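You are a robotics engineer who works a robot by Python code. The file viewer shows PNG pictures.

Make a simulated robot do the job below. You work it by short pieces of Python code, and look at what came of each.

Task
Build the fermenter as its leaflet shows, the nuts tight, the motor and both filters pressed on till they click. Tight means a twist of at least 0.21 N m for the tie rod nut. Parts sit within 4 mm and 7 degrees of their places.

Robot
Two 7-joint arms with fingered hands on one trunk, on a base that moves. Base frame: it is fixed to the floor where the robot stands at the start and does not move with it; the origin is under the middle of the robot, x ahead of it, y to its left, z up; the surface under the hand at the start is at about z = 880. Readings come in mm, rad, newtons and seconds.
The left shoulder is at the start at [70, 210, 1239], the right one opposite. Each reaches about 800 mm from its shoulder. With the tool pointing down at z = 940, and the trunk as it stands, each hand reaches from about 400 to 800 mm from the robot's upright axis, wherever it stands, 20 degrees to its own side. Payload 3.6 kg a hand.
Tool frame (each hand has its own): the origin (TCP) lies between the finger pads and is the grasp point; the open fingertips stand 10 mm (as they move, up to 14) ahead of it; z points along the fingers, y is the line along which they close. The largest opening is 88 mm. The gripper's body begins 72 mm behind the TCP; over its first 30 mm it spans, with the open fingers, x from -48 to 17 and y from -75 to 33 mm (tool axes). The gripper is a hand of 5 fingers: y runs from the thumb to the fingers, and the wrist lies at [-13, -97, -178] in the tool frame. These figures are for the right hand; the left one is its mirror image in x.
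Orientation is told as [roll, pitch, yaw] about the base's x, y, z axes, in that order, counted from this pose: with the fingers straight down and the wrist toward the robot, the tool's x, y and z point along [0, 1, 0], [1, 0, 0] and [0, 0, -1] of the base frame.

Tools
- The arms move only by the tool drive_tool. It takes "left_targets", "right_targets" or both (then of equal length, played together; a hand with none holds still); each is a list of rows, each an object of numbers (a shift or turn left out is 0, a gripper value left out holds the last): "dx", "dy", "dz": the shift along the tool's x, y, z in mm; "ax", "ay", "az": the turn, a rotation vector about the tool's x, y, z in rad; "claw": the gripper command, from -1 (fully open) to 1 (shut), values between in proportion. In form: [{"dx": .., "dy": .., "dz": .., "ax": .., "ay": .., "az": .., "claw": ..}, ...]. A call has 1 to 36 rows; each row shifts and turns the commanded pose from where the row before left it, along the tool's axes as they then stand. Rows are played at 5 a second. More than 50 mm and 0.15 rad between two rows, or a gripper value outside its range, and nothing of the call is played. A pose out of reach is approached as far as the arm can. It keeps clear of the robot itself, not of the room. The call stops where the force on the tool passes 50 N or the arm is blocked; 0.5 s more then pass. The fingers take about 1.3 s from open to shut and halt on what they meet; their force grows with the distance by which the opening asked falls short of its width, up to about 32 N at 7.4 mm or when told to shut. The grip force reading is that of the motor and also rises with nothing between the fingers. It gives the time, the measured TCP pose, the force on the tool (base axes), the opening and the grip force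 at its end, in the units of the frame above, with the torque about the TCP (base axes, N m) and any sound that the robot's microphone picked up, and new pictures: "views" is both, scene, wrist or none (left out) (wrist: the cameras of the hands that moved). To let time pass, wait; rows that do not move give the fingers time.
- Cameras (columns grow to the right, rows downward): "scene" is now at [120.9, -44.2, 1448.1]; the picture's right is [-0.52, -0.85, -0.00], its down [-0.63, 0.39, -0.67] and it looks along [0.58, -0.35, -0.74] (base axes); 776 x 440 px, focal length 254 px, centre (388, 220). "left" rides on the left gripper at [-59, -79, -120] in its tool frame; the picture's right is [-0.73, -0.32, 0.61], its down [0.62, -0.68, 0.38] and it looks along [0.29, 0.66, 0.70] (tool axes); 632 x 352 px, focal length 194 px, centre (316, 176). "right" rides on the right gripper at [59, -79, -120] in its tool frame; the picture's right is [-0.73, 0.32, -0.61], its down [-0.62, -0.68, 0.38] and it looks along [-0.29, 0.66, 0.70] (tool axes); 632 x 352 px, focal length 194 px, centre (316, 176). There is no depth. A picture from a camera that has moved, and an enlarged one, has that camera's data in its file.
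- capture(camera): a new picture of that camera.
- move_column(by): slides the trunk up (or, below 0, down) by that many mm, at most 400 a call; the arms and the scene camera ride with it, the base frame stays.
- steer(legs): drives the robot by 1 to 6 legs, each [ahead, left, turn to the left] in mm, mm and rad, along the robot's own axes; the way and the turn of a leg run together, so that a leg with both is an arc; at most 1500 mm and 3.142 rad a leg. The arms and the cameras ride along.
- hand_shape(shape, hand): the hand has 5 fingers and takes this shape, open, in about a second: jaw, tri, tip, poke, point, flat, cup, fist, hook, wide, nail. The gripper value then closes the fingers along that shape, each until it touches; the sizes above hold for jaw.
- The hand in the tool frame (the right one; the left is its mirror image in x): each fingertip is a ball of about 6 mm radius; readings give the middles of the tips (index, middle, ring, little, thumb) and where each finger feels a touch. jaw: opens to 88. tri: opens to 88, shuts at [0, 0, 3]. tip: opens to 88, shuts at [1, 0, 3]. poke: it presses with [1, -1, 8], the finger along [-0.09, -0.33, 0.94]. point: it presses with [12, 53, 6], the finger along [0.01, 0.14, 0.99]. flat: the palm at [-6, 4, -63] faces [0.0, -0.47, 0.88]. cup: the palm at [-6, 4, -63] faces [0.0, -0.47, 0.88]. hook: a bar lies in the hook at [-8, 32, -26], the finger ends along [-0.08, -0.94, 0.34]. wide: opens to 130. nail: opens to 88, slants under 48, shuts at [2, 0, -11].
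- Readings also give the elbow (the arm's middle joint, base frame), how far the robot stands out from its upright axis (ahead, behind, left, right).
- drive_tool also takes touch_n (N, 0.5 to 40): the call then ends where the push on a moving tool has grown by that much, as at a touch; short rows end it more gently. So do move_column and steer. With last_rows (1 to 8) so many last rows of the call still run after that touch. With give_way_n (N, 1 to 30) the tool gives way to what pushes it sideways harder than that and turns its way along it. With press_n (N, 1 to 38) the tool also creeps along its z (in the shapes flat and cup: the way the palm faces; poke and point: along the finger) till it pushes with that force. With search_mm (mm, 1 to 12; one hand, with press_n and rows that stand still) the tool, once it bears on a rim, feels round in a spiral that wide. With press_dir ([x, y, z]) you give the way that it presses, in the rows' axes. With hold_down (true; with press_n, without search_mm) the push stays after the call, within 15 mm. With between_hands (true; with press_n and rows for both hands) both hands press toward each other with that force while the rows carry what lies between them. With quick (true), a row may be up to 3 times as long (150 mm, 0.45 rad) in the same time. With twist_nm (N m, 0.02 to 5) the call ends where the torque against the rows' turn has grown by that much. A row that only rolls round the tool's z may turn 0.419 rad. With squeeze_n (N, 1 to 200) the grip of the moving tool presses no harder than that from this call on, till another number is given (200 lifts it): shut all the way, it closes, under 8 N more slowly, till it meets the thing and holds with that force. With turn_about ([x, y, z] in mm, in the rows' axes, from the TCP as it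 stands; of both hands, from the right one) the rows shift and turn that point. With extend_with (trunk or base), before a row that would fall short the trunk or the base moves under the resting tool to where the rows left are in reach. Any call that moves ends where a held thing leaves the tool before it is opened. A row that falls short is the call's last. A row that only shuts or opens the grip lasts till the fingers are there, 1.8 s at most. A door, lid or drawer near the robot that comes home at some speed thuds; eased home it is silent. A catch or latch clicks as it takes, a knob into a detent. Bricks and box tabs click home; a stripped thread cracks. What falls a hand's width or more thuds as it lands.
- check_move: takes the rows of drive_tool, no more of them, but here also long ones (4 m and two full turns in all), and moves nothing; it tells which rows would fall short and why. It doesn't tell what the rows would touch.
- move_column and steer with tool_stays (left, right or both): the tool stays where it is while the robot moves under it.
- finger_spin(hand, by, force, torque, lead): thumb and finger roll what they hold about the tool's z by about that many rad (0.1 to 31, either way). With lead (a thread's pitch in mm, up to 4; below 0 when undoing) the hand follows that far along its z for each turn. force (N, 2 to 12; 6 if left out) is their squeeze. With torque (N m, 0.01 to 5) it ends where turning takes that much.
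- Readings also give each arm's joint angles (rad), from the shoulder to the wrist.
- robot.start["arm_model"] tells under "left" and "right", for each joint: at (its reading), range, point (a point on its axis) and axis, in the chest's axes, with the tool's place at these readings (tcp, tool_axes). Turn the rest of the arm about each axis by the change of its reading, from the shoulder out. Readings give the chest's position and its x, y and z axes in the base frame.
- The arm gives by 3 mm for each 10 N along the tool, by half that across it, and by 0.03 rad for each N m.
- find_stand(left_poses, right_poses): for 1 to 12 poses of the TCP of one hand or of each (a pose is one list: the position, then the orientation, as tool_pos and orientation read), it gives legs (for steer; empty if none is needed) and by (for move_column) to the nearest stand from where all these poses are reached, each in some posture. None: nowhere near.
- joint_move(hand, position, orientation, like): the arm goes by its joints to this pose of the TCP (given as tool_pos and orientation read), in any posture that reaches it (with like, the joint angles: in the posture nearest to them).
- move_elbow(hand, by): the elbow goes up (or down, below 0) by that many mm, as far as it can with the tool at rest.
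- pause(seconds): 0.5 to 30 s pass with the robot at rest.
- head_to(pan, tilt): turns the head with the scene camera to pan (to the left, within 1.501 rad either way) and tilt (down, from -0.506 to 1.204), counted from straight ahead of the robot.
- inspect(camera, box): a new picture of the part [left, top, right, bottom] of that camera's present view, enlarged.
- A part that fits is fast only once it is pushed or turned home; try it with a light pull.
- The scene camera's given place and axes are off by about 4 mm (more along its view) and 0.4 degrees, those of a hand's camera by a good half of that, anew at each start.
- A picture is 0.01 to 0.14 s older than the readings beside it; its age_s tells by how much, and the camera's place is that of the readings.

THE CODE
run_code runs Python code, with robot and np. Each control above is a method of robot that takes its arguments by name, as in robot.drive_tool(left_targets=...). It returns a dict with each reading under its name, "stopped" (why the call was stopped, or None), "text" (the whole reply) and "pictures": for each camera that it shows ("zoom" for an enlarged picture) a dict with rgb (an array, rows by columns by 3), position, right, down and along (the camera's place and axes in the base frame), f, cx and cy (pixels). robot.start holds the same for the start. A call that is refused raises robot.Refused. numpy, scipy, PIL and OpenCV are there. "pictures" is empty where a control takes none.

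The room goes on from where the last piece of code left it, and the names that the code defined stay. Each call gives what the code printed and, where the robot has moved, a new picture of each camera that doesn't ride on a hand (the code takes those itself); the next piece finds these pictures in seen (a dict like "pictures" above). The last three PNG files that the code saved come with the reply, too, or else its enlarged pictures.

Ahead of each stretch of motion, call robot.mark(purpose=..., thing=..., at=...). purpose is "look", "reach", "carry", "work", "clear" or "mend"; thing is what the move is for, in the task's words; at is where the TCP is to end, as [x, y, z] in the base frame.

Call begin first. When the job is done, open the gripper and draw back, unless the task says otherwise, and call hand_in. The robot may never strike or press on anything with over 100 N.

Request:
begin()

```text
The code runs in /workdir/runs/start0.
time: 0.0
left_tool_pos: [485.1, -90.5, 1218.3]
left_orientation: [-0.001, 0.0, -0.001]
left_force: [0.6, -0.2, -0.5]
left_wrist_torque: [0.02, -0.03, 0.0]
left_grip_width: 87.8
left_gripper_force: 0.0
left_shape: jaw
left_fingertips: [[-4.6, 49.2, 1.7], [8.5, 50.4, 3.3], [23.1, 49.9, -0.6], [35.8, 47.6, -16.5], [-0.2, -50.2, 0.8]]
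left_joint angles: [2.18, 0.091, -1.73, 1.62, 1.525, -1.41, 1.536]
left_elbow: [325.6, 208.1, 1413.3]
right_tool_pos: [342.9, -416.8, 1242.3]
right_orientation: [0.001, 0.001, 0.0]
right_force: [-0.6, -0.6, 0.2]
right_wrist_torque: [-0.02, -0.01, 0.02]
right_grip_width: 87.7
right_gripper_force: 0.1
right_shape: jaw
right_fingertips: [[4.6, 49.3, 1.3], [-8.9, 49.5, 3.1], [-21.9, 49.5, -0.7], [-35.3, 47.9, -15.8], [1.0, -49.5, 1.8]]
right_joint angles: [0.948, 2.112, -0.517, 2.164, 1.934, -1.164, 0.295]
right_elbow: [-35.8, -479.2, 1342.0]
trunk travel left (down, up): [-775.0, 165.0]
robot x, y, heading: [0.1, -0.7, -0.003]
stands out: [548.0, 267.0, 273.0, 555.0]
chest position: [1.7, -1.6, 1238.4]
chest axes: [[1.0, 0.0, -0.0017], [0.0, 1.0, 0.0017], [0.0017, -0.0017, 1.0]]
head pan, tilt: [-0.546, 0.831]
at 0 s; pictures: scene
```

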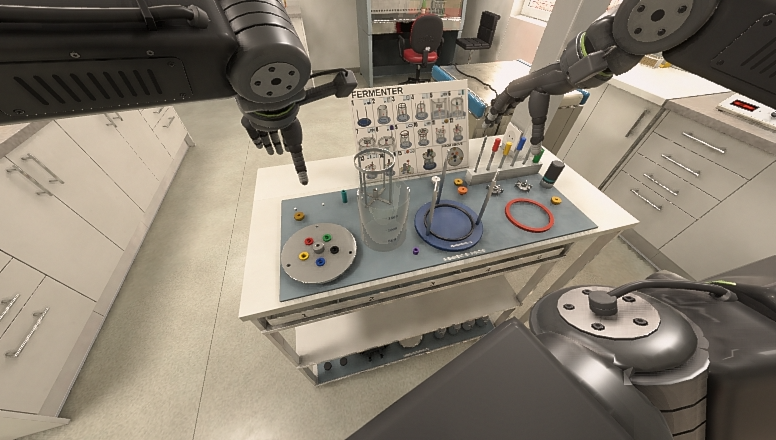

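```python
from PIL import Image
import json
print(robot.start.keys())
def save(p,name,scale=1):
    im=Image.fromarray(p['rgb'].astype(np.uint8))
    if scale!=1: im=im.resize((int(im.width*scale),int(im.height*scale)),Image.LANCZOS)
    im.save(name)
r=robot.inspect(camera='scene',box=[340,75,480,185])
print(r['text'])
p=r['pictures']['zoom']
print(p['rgb'].shape,{k:v for k,v in p.items() if k!='rgb'})
save(p,'leaf.png')
print(robot.start['arm_model'])
```

```text
dict_keys(['stopped', 'text', 'time', 'left_tool_pos', 'left_orientation', 'left_force', 'left_wrist_torque', 'left_grip_width', 'left_gripper_force', 'left_shape', 'left_fingertips', 'left_joint angles', 'left_elbow', 'right_tool_pos', 'right_orientation', 'right_force', 'right_wrist_torque', 'right_grip_width', 'right_gripper_force', 'right_shape', 'right_fingertips', 'right_joint angles', 'right_elbow', 'trunk travel left (down, up)', 'robot x, y, heading', 'stands out', 'chest position', 'chest axes', 'head pan, tilt', 'pictures', 'arm_model'])
4.00 times; it has an f, cx and cy of its own
(440, 776, 3) {'position': array([ 120.9,  -44.2, 1448.1]), 'right': array([-5.202e-01, -8.540e-01, -6.000e-04]), 'down': array([-0.6313,  0.3851, -0.6731]), 'along': array([ 0.5751, -0.3498, -0.7395]), 'f': 1017.7, 'cx': 300.0, 'cy': 580.0, 'age_s': 0.023}
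{'left': {'at': [2.17992, 0.09128, -1.72945, 1.62001, 1.52507, -1.4104, 1.53606], 'range': [[-1.15192, 2.96706], [-0.40143, 2.56563], [-2.56563, 2.56563], [0.03491, 2.51327], [-2.86234, 2.86234], [-1.41372, 1.41372], [-3.00197, 3.00197]], 'point': [[67.9, 144.5, 0.0], [67.9, 212.5, -0.1], [142.9, 220.9, 52.4], [322.9, 212.1, 172.8], [358.4, 121.4, 179.6], [383.0, -74.0, 159.0], [416.2, -74.1, 115.2]], 'axis': [[0.0, -1.0, 0.0017], [-0.5735, 0.0014, 0.8192], [-0.8158, -0.0921, -0.571], [0.5545, 0.1558, -0.8174], [-0.124, 0.9868, 0.104], [-0.7967, -0.0365, -0.6033], [-0.6038, 0.0019, 0.7972]], 'slides': [False, False, False, False, False, False, False], 'tcp': [480.3, -87.1, -18.5], 'tool_axes': [[-0.0004, 1.0, -0.0027], [1.0, 0.0004, 0.0024], [0.0024, -0.0027, -1.0]]}, 'right': {'at': [0.94824, 2.1115, -0.51697, 2.16351, 1.9333, -1.16396, 0.29548], 'range': [[-1.15192, 2.96706], [-0.40143, 2.56563], [-2.56563, 2.56563], [0.03491, 2.51327], [-2.86234, 2.86234], [-1.41372, 1.41372], [-3.00197, 3.00197]], 'point': [[67.9, -140.2, 0.5], [67.9, -208.1, 0.6], [29.3, -287.0, 28.3], [-35.8, -478.3, 106.4], [55.4, -478.2, 141.1], [241.4, -425.0, 183.5], [274.6, -425.1, 139.7]], 'axis': [[0.0, -1.0, 0.0017], [-0.5817, -0.0014, -0.8134], [-0.4187, -0.8568, 0.301], [-0.3186, 0.449, 0.8348], [0.9392, 0.2683, 0.2142], [0.2325, -0.9562, 0.1781], [0.6037, -0.0017, -0.7972]], 'slides': [False, False, False, False, False, False, False], 'tcp': [338.7, -412.8, 5.9], 'tool_axes': [[-0.0003, 1.0, -0.0024], [1.0, 0.0003, 0.0023], [0.0023, -0.0024, -1.0]]}}
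at 0 s; pictures: leaf.png
```

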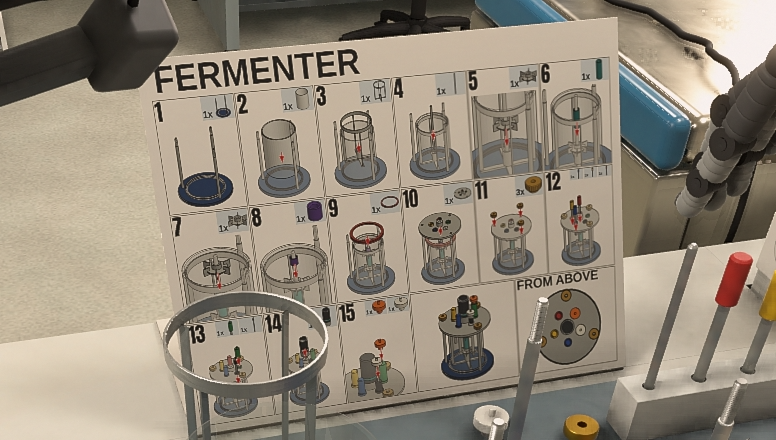

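```python
def zoom(box,name,cam='scene',scale=1):
    r=robot.inspect(camera=cam,box=box); p=r['pictures']['zoom']; save(p,name,scale); return p
z1=zoom([350,90,415,130],'a.png',scale=2)
z2=zoom([405,85,470,125],'b.png',scale=2)
z3=zoom([350,118,415,158],'c.png',scale=2)
print(z1['rgb'].shape,z1['f'])
```

```text
(440, 776, 3) 2798.5
at 0 s; pictures: a.png, b.png, c.png
```

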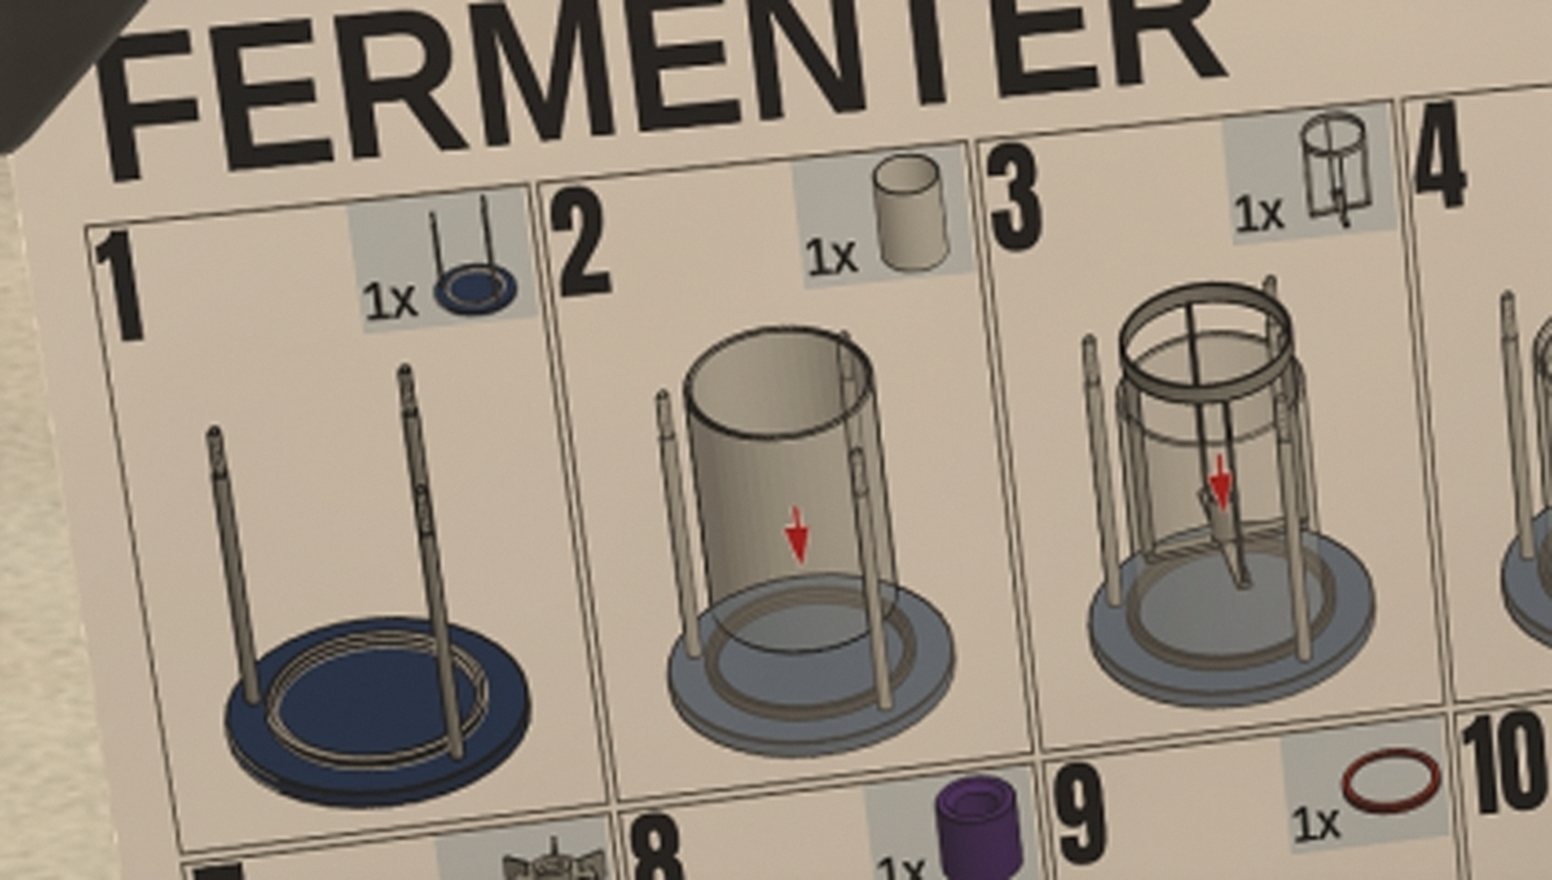

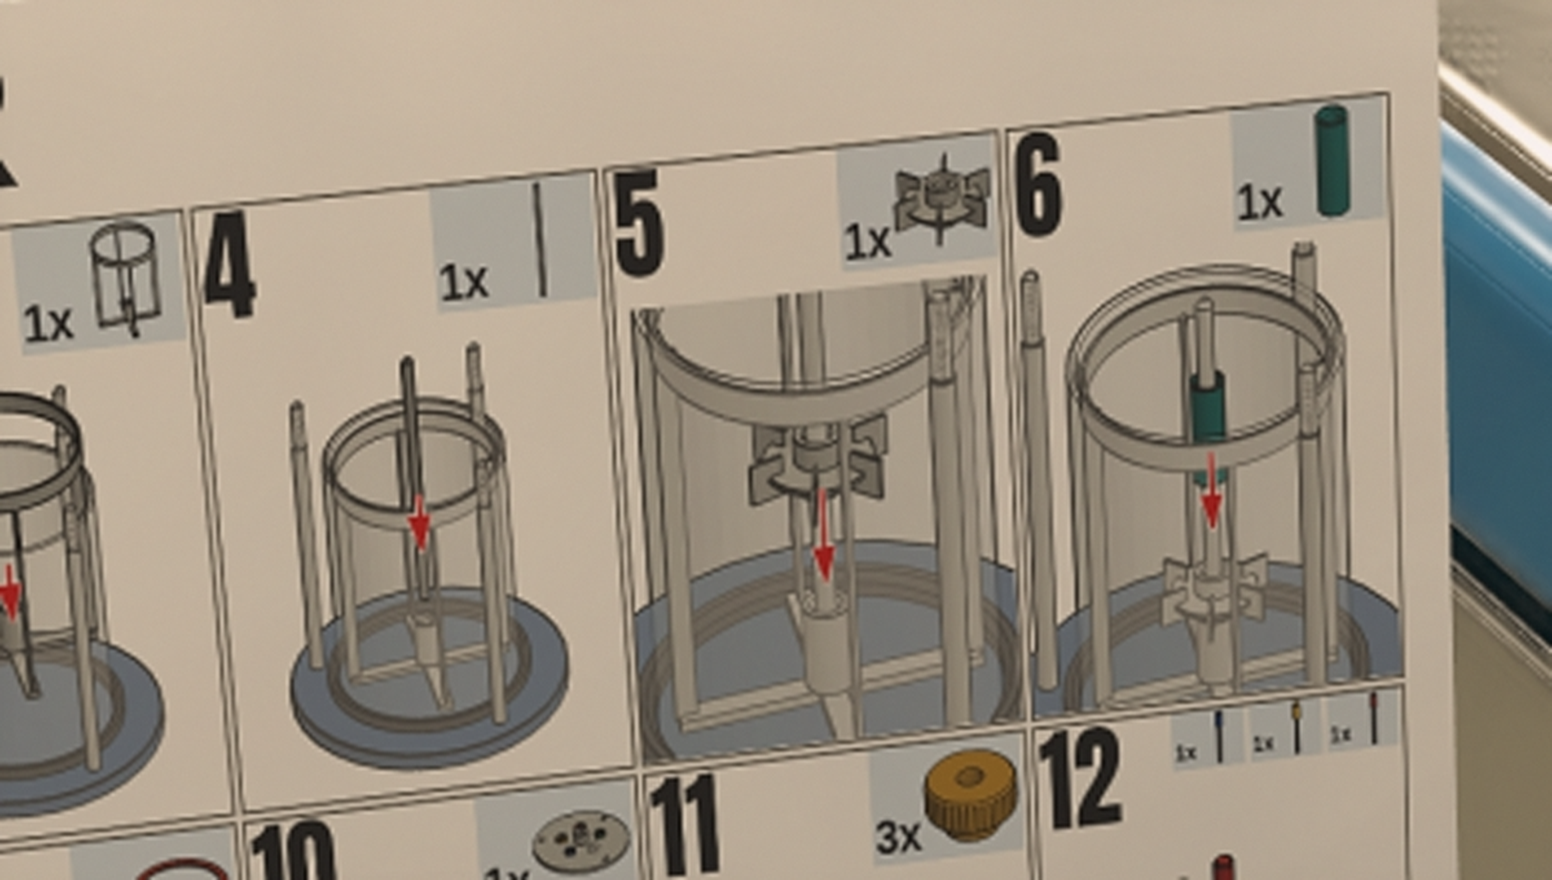

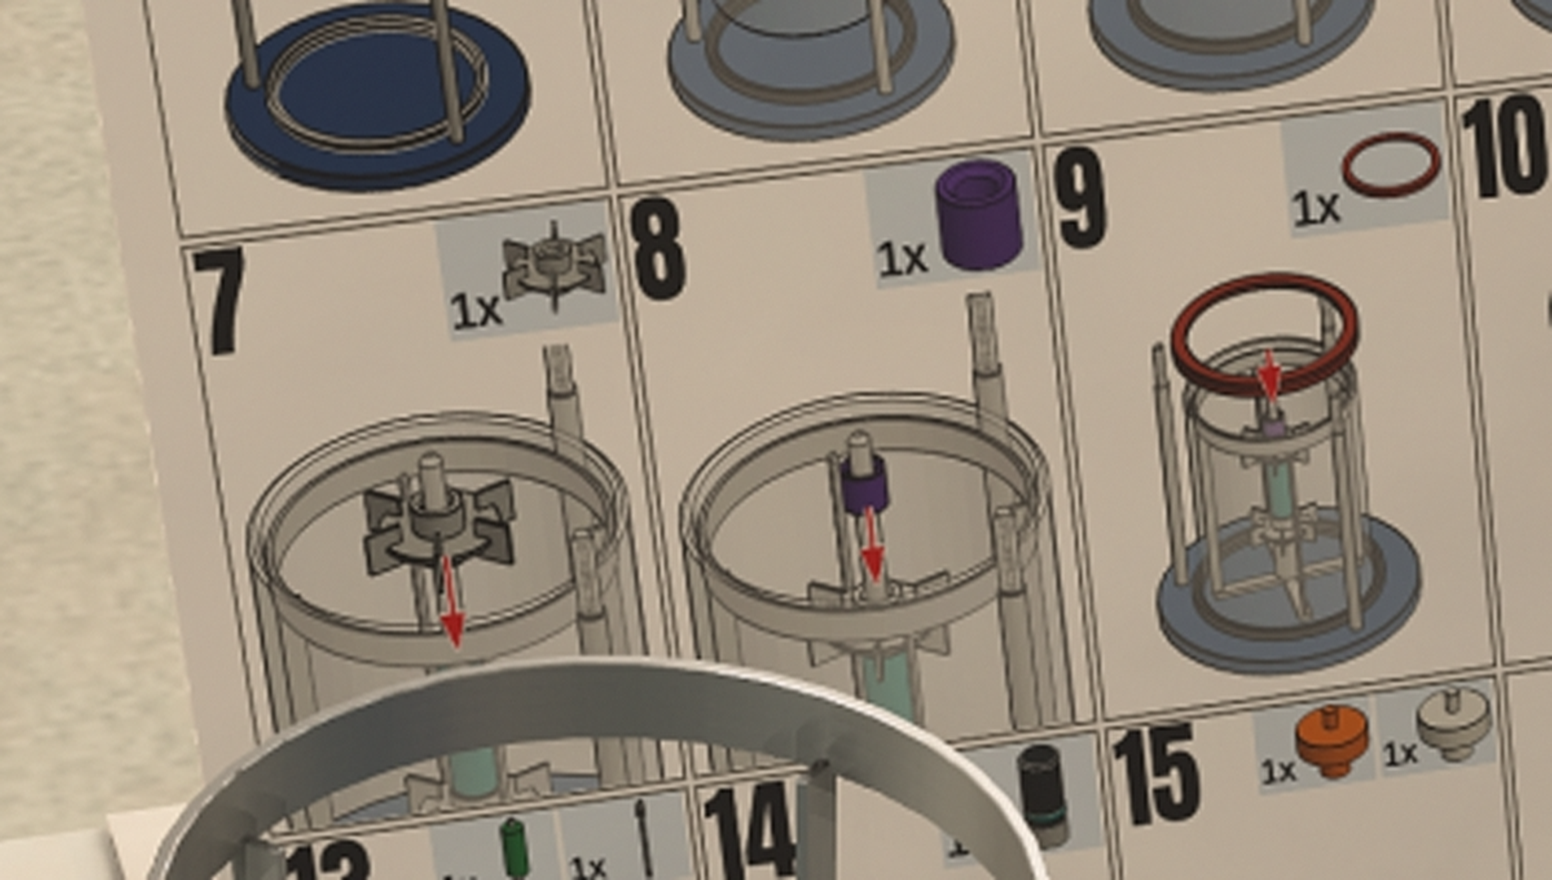

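```python
z1=zoom([408,113,473,153],'a.png',scale=2)
z2=zoom([355,143,420,183],'b.png',scale=2)
z3=zoom([412,138,477,178],'c.png',scale=2)
```

```text
at 0 s; pictures: a.png, b.png, c.png
```

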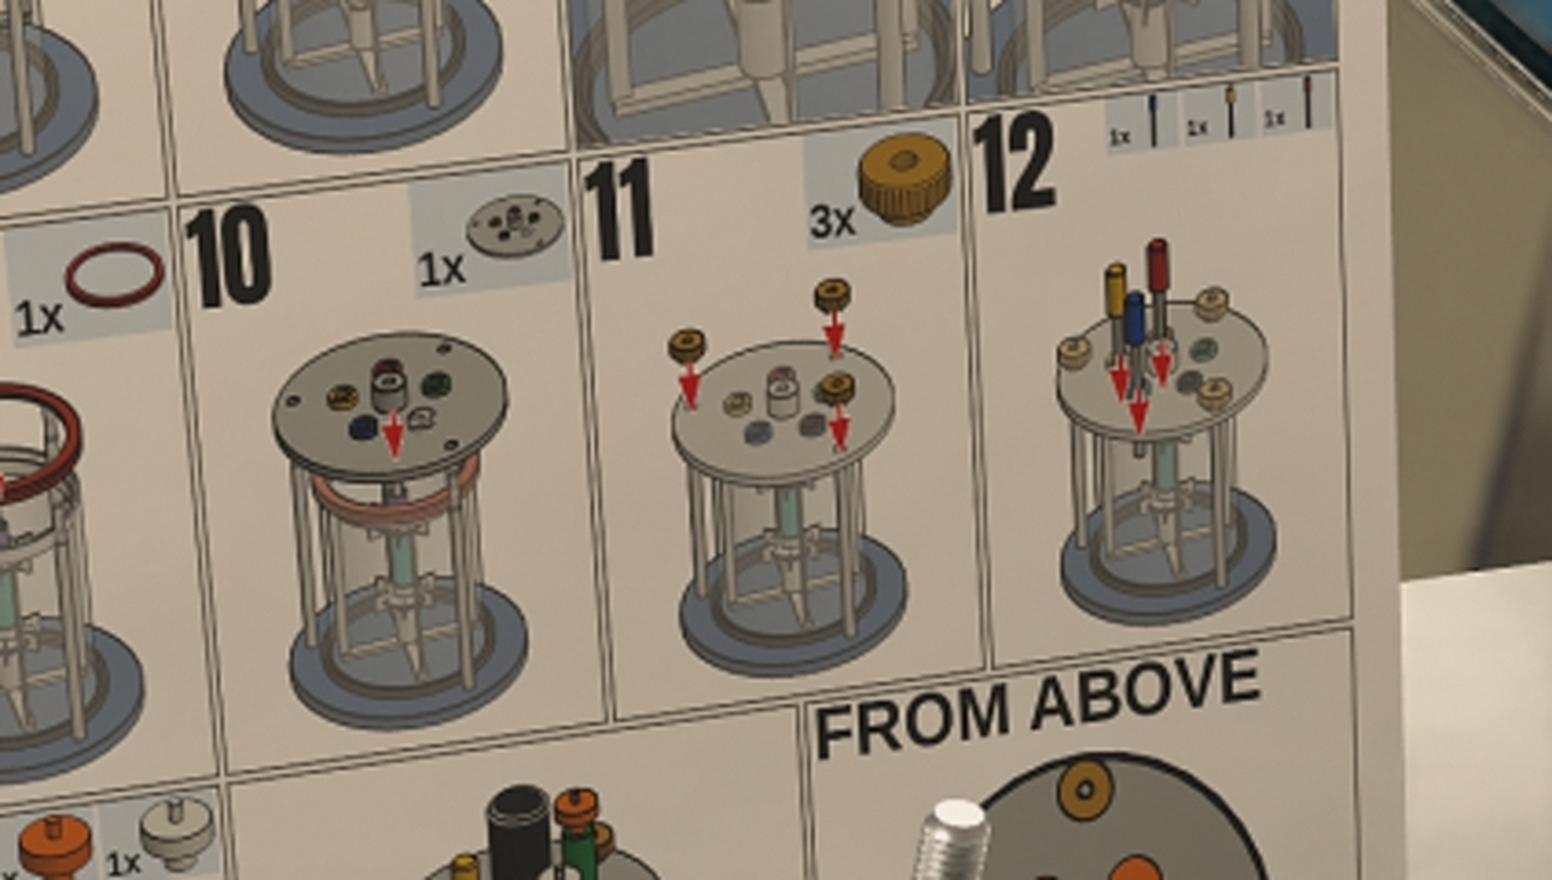

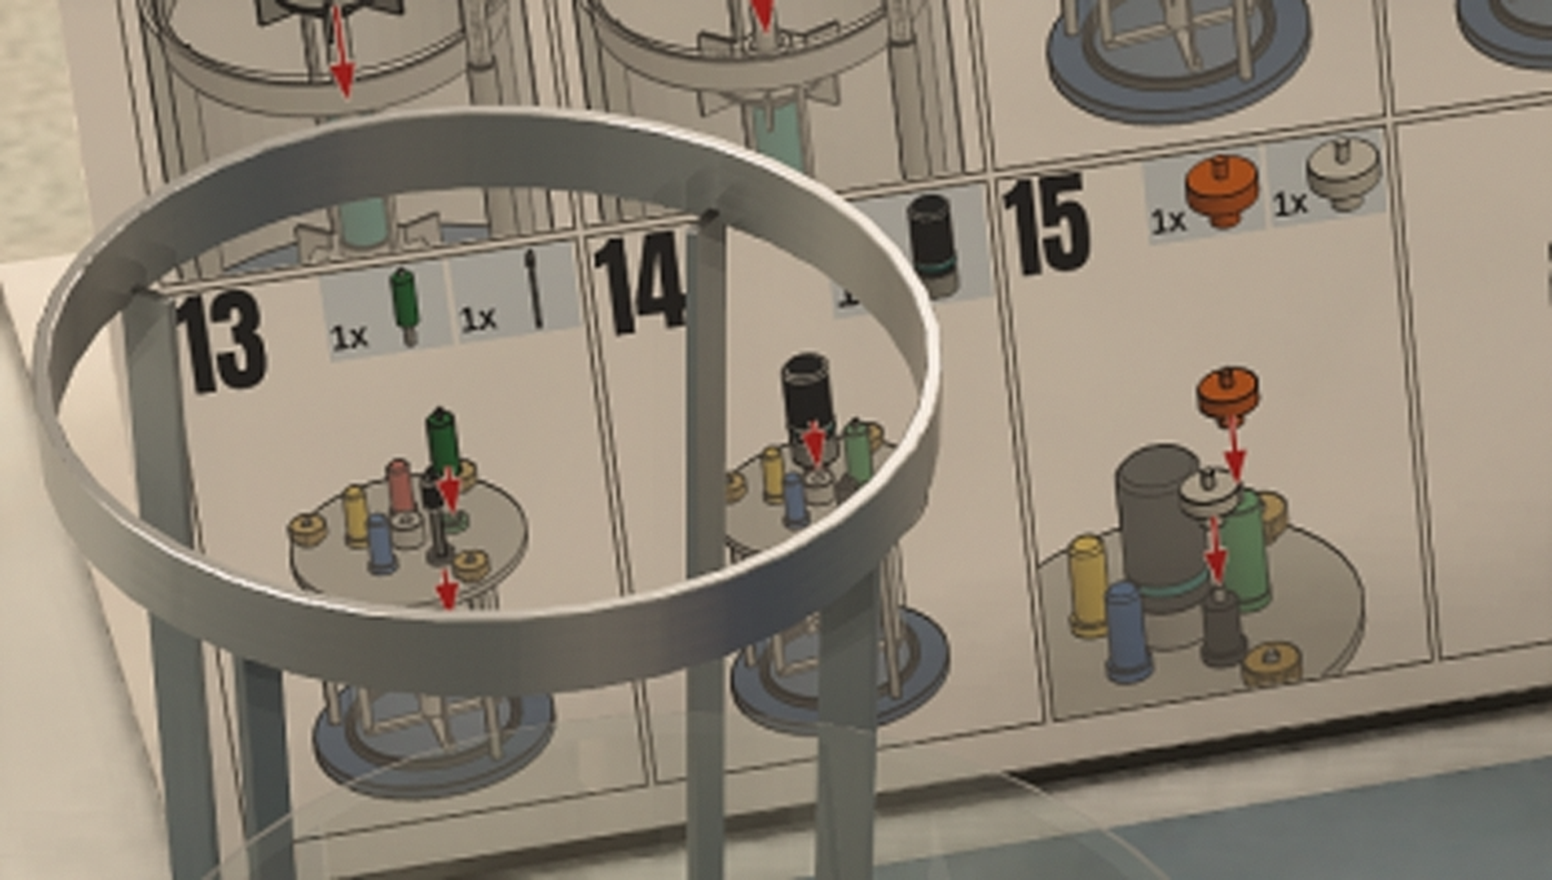

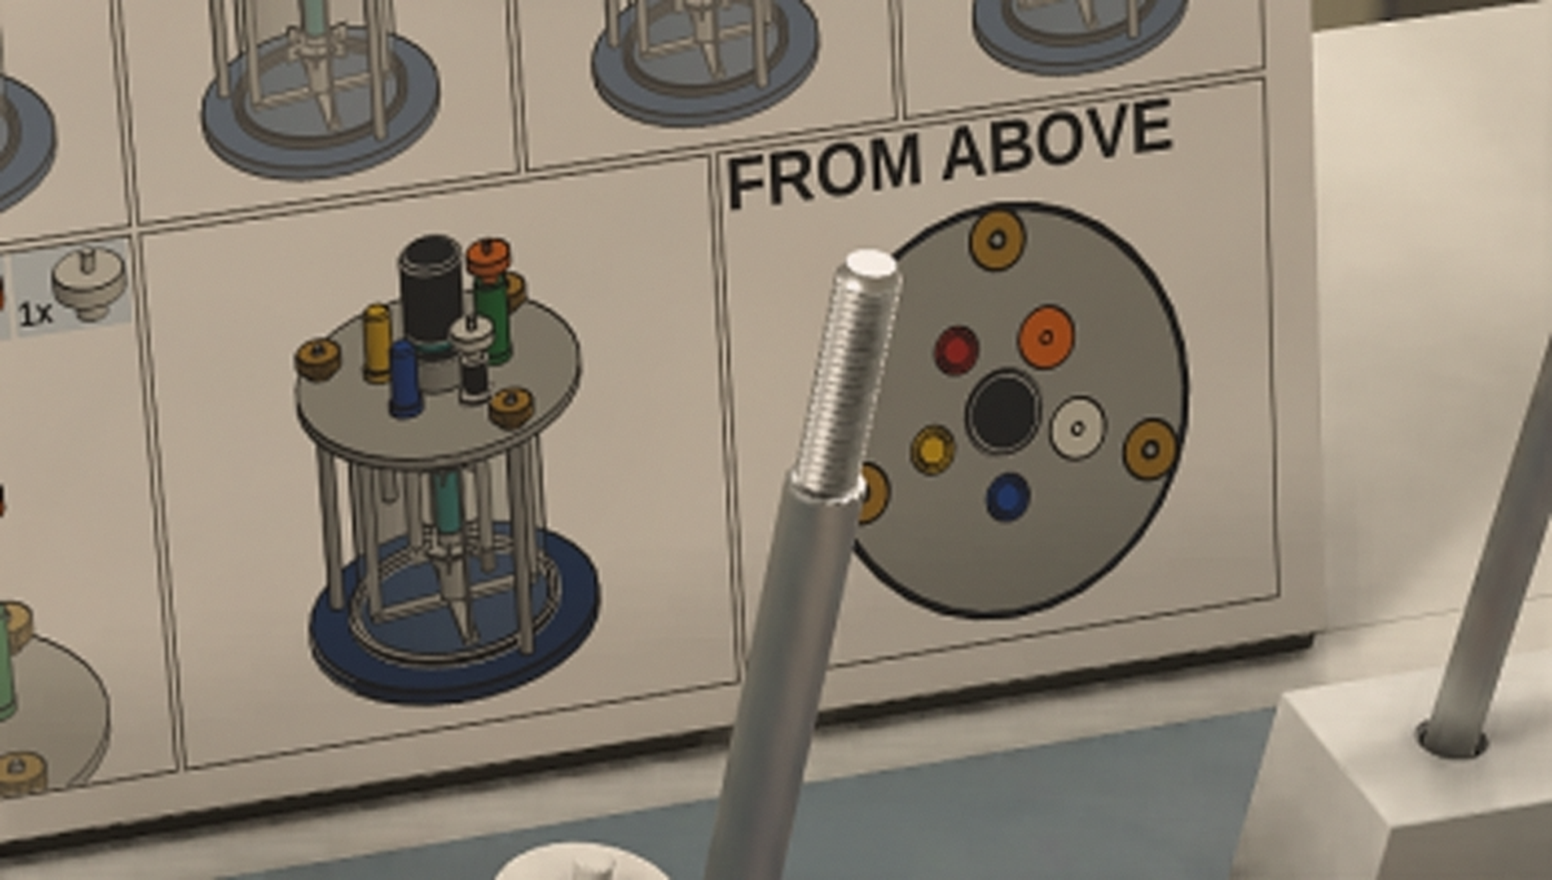

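```python
Z0={}
Z0['a']=zoom([270,185,400,295],'a.png',scale=2)
Z0['b']=zoom([345,140,505,270],'b.png',scale=2)
Z0['c']=zoom([450,125,590,240],'c.png',scale=2)
for k,v in Z0.items(): print(k,v['f'],v['cx'],v['cy'])
```

```text
a 1017.7 600.0 140.0
b 861.1 262.8 270.8
c 973.4 -117.0 363.5
at 0 s; pictures: a.png, b.png, c.png
```

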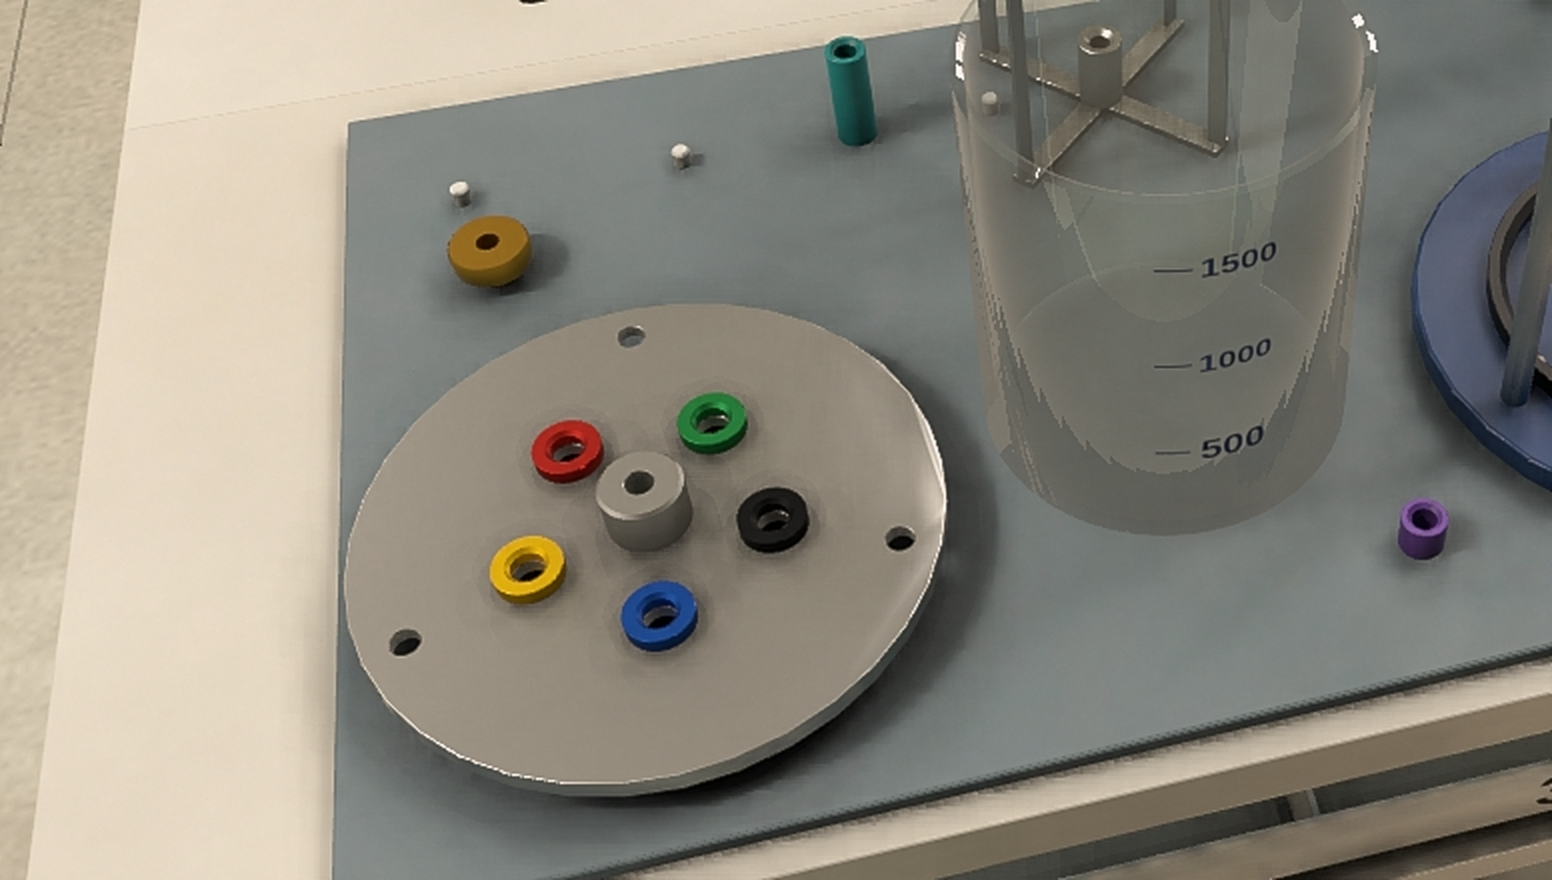

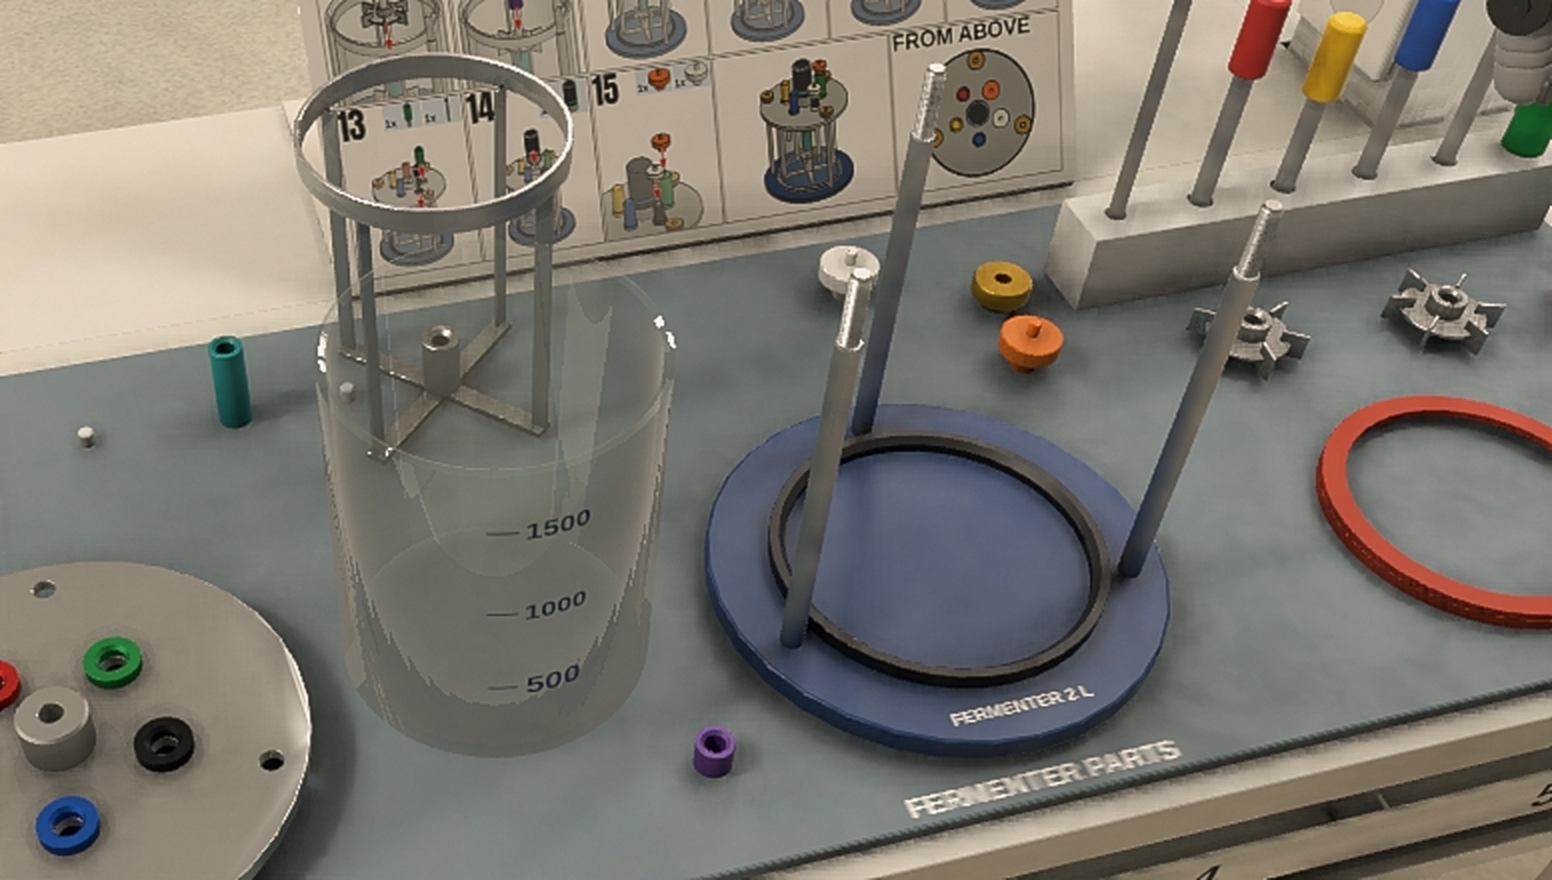

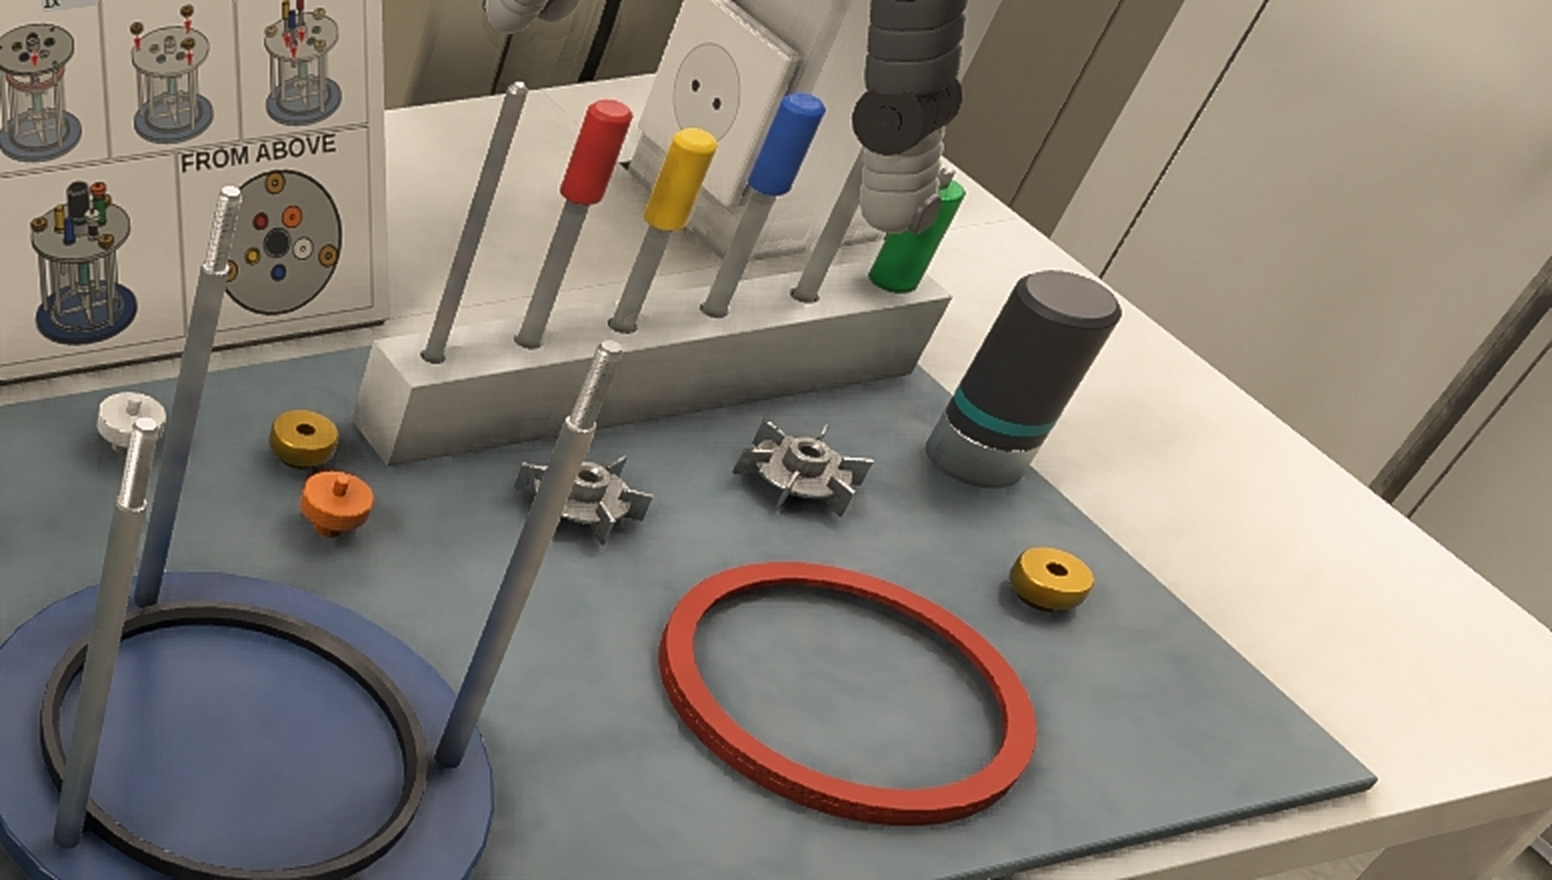

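```python
S0=robot.capture(camera='scene')['pictures']['scene']
L0=robot.capture(camera='left')['pictures']['left']
R0=robot.capture(camera='right')['pictures']['right']
save(L0,'a.png',2.5);save(R0,'b.png',2.5);save(S0,'c.png',2)
for p in (L0,R0): print({k:v for k,v in p.items() if k!='rgb'})
```

```text
{'position': array([ 406.3, -150.7, 1341. ]), 'right': array([-0.3225, -0.7254, -0.6081]), 'down': array([-0.6817,  0.6237, -0.3826]), 'along': array([ 0.6568,  0.2911, -0.6957]), 'f': 194.3, 'cx': 316.0, 'cy': 176.0, 'age_s': 0.038}
{'position': array([ 263.1, -358.1, 1364.3]), 'right': array([ 0.3241, -0.7271,  0.6053]), 'down': array([-0.6812, -0.6232, -0.3841]), 'along': array([ 0.6565, -0.2878, -0.6973]), 'f': 194.3, 'cx': 316.0, 'cy': 176.0, 'age_s': 0.022}
at 0 s; pictures: a.png, b.png, c.png
```

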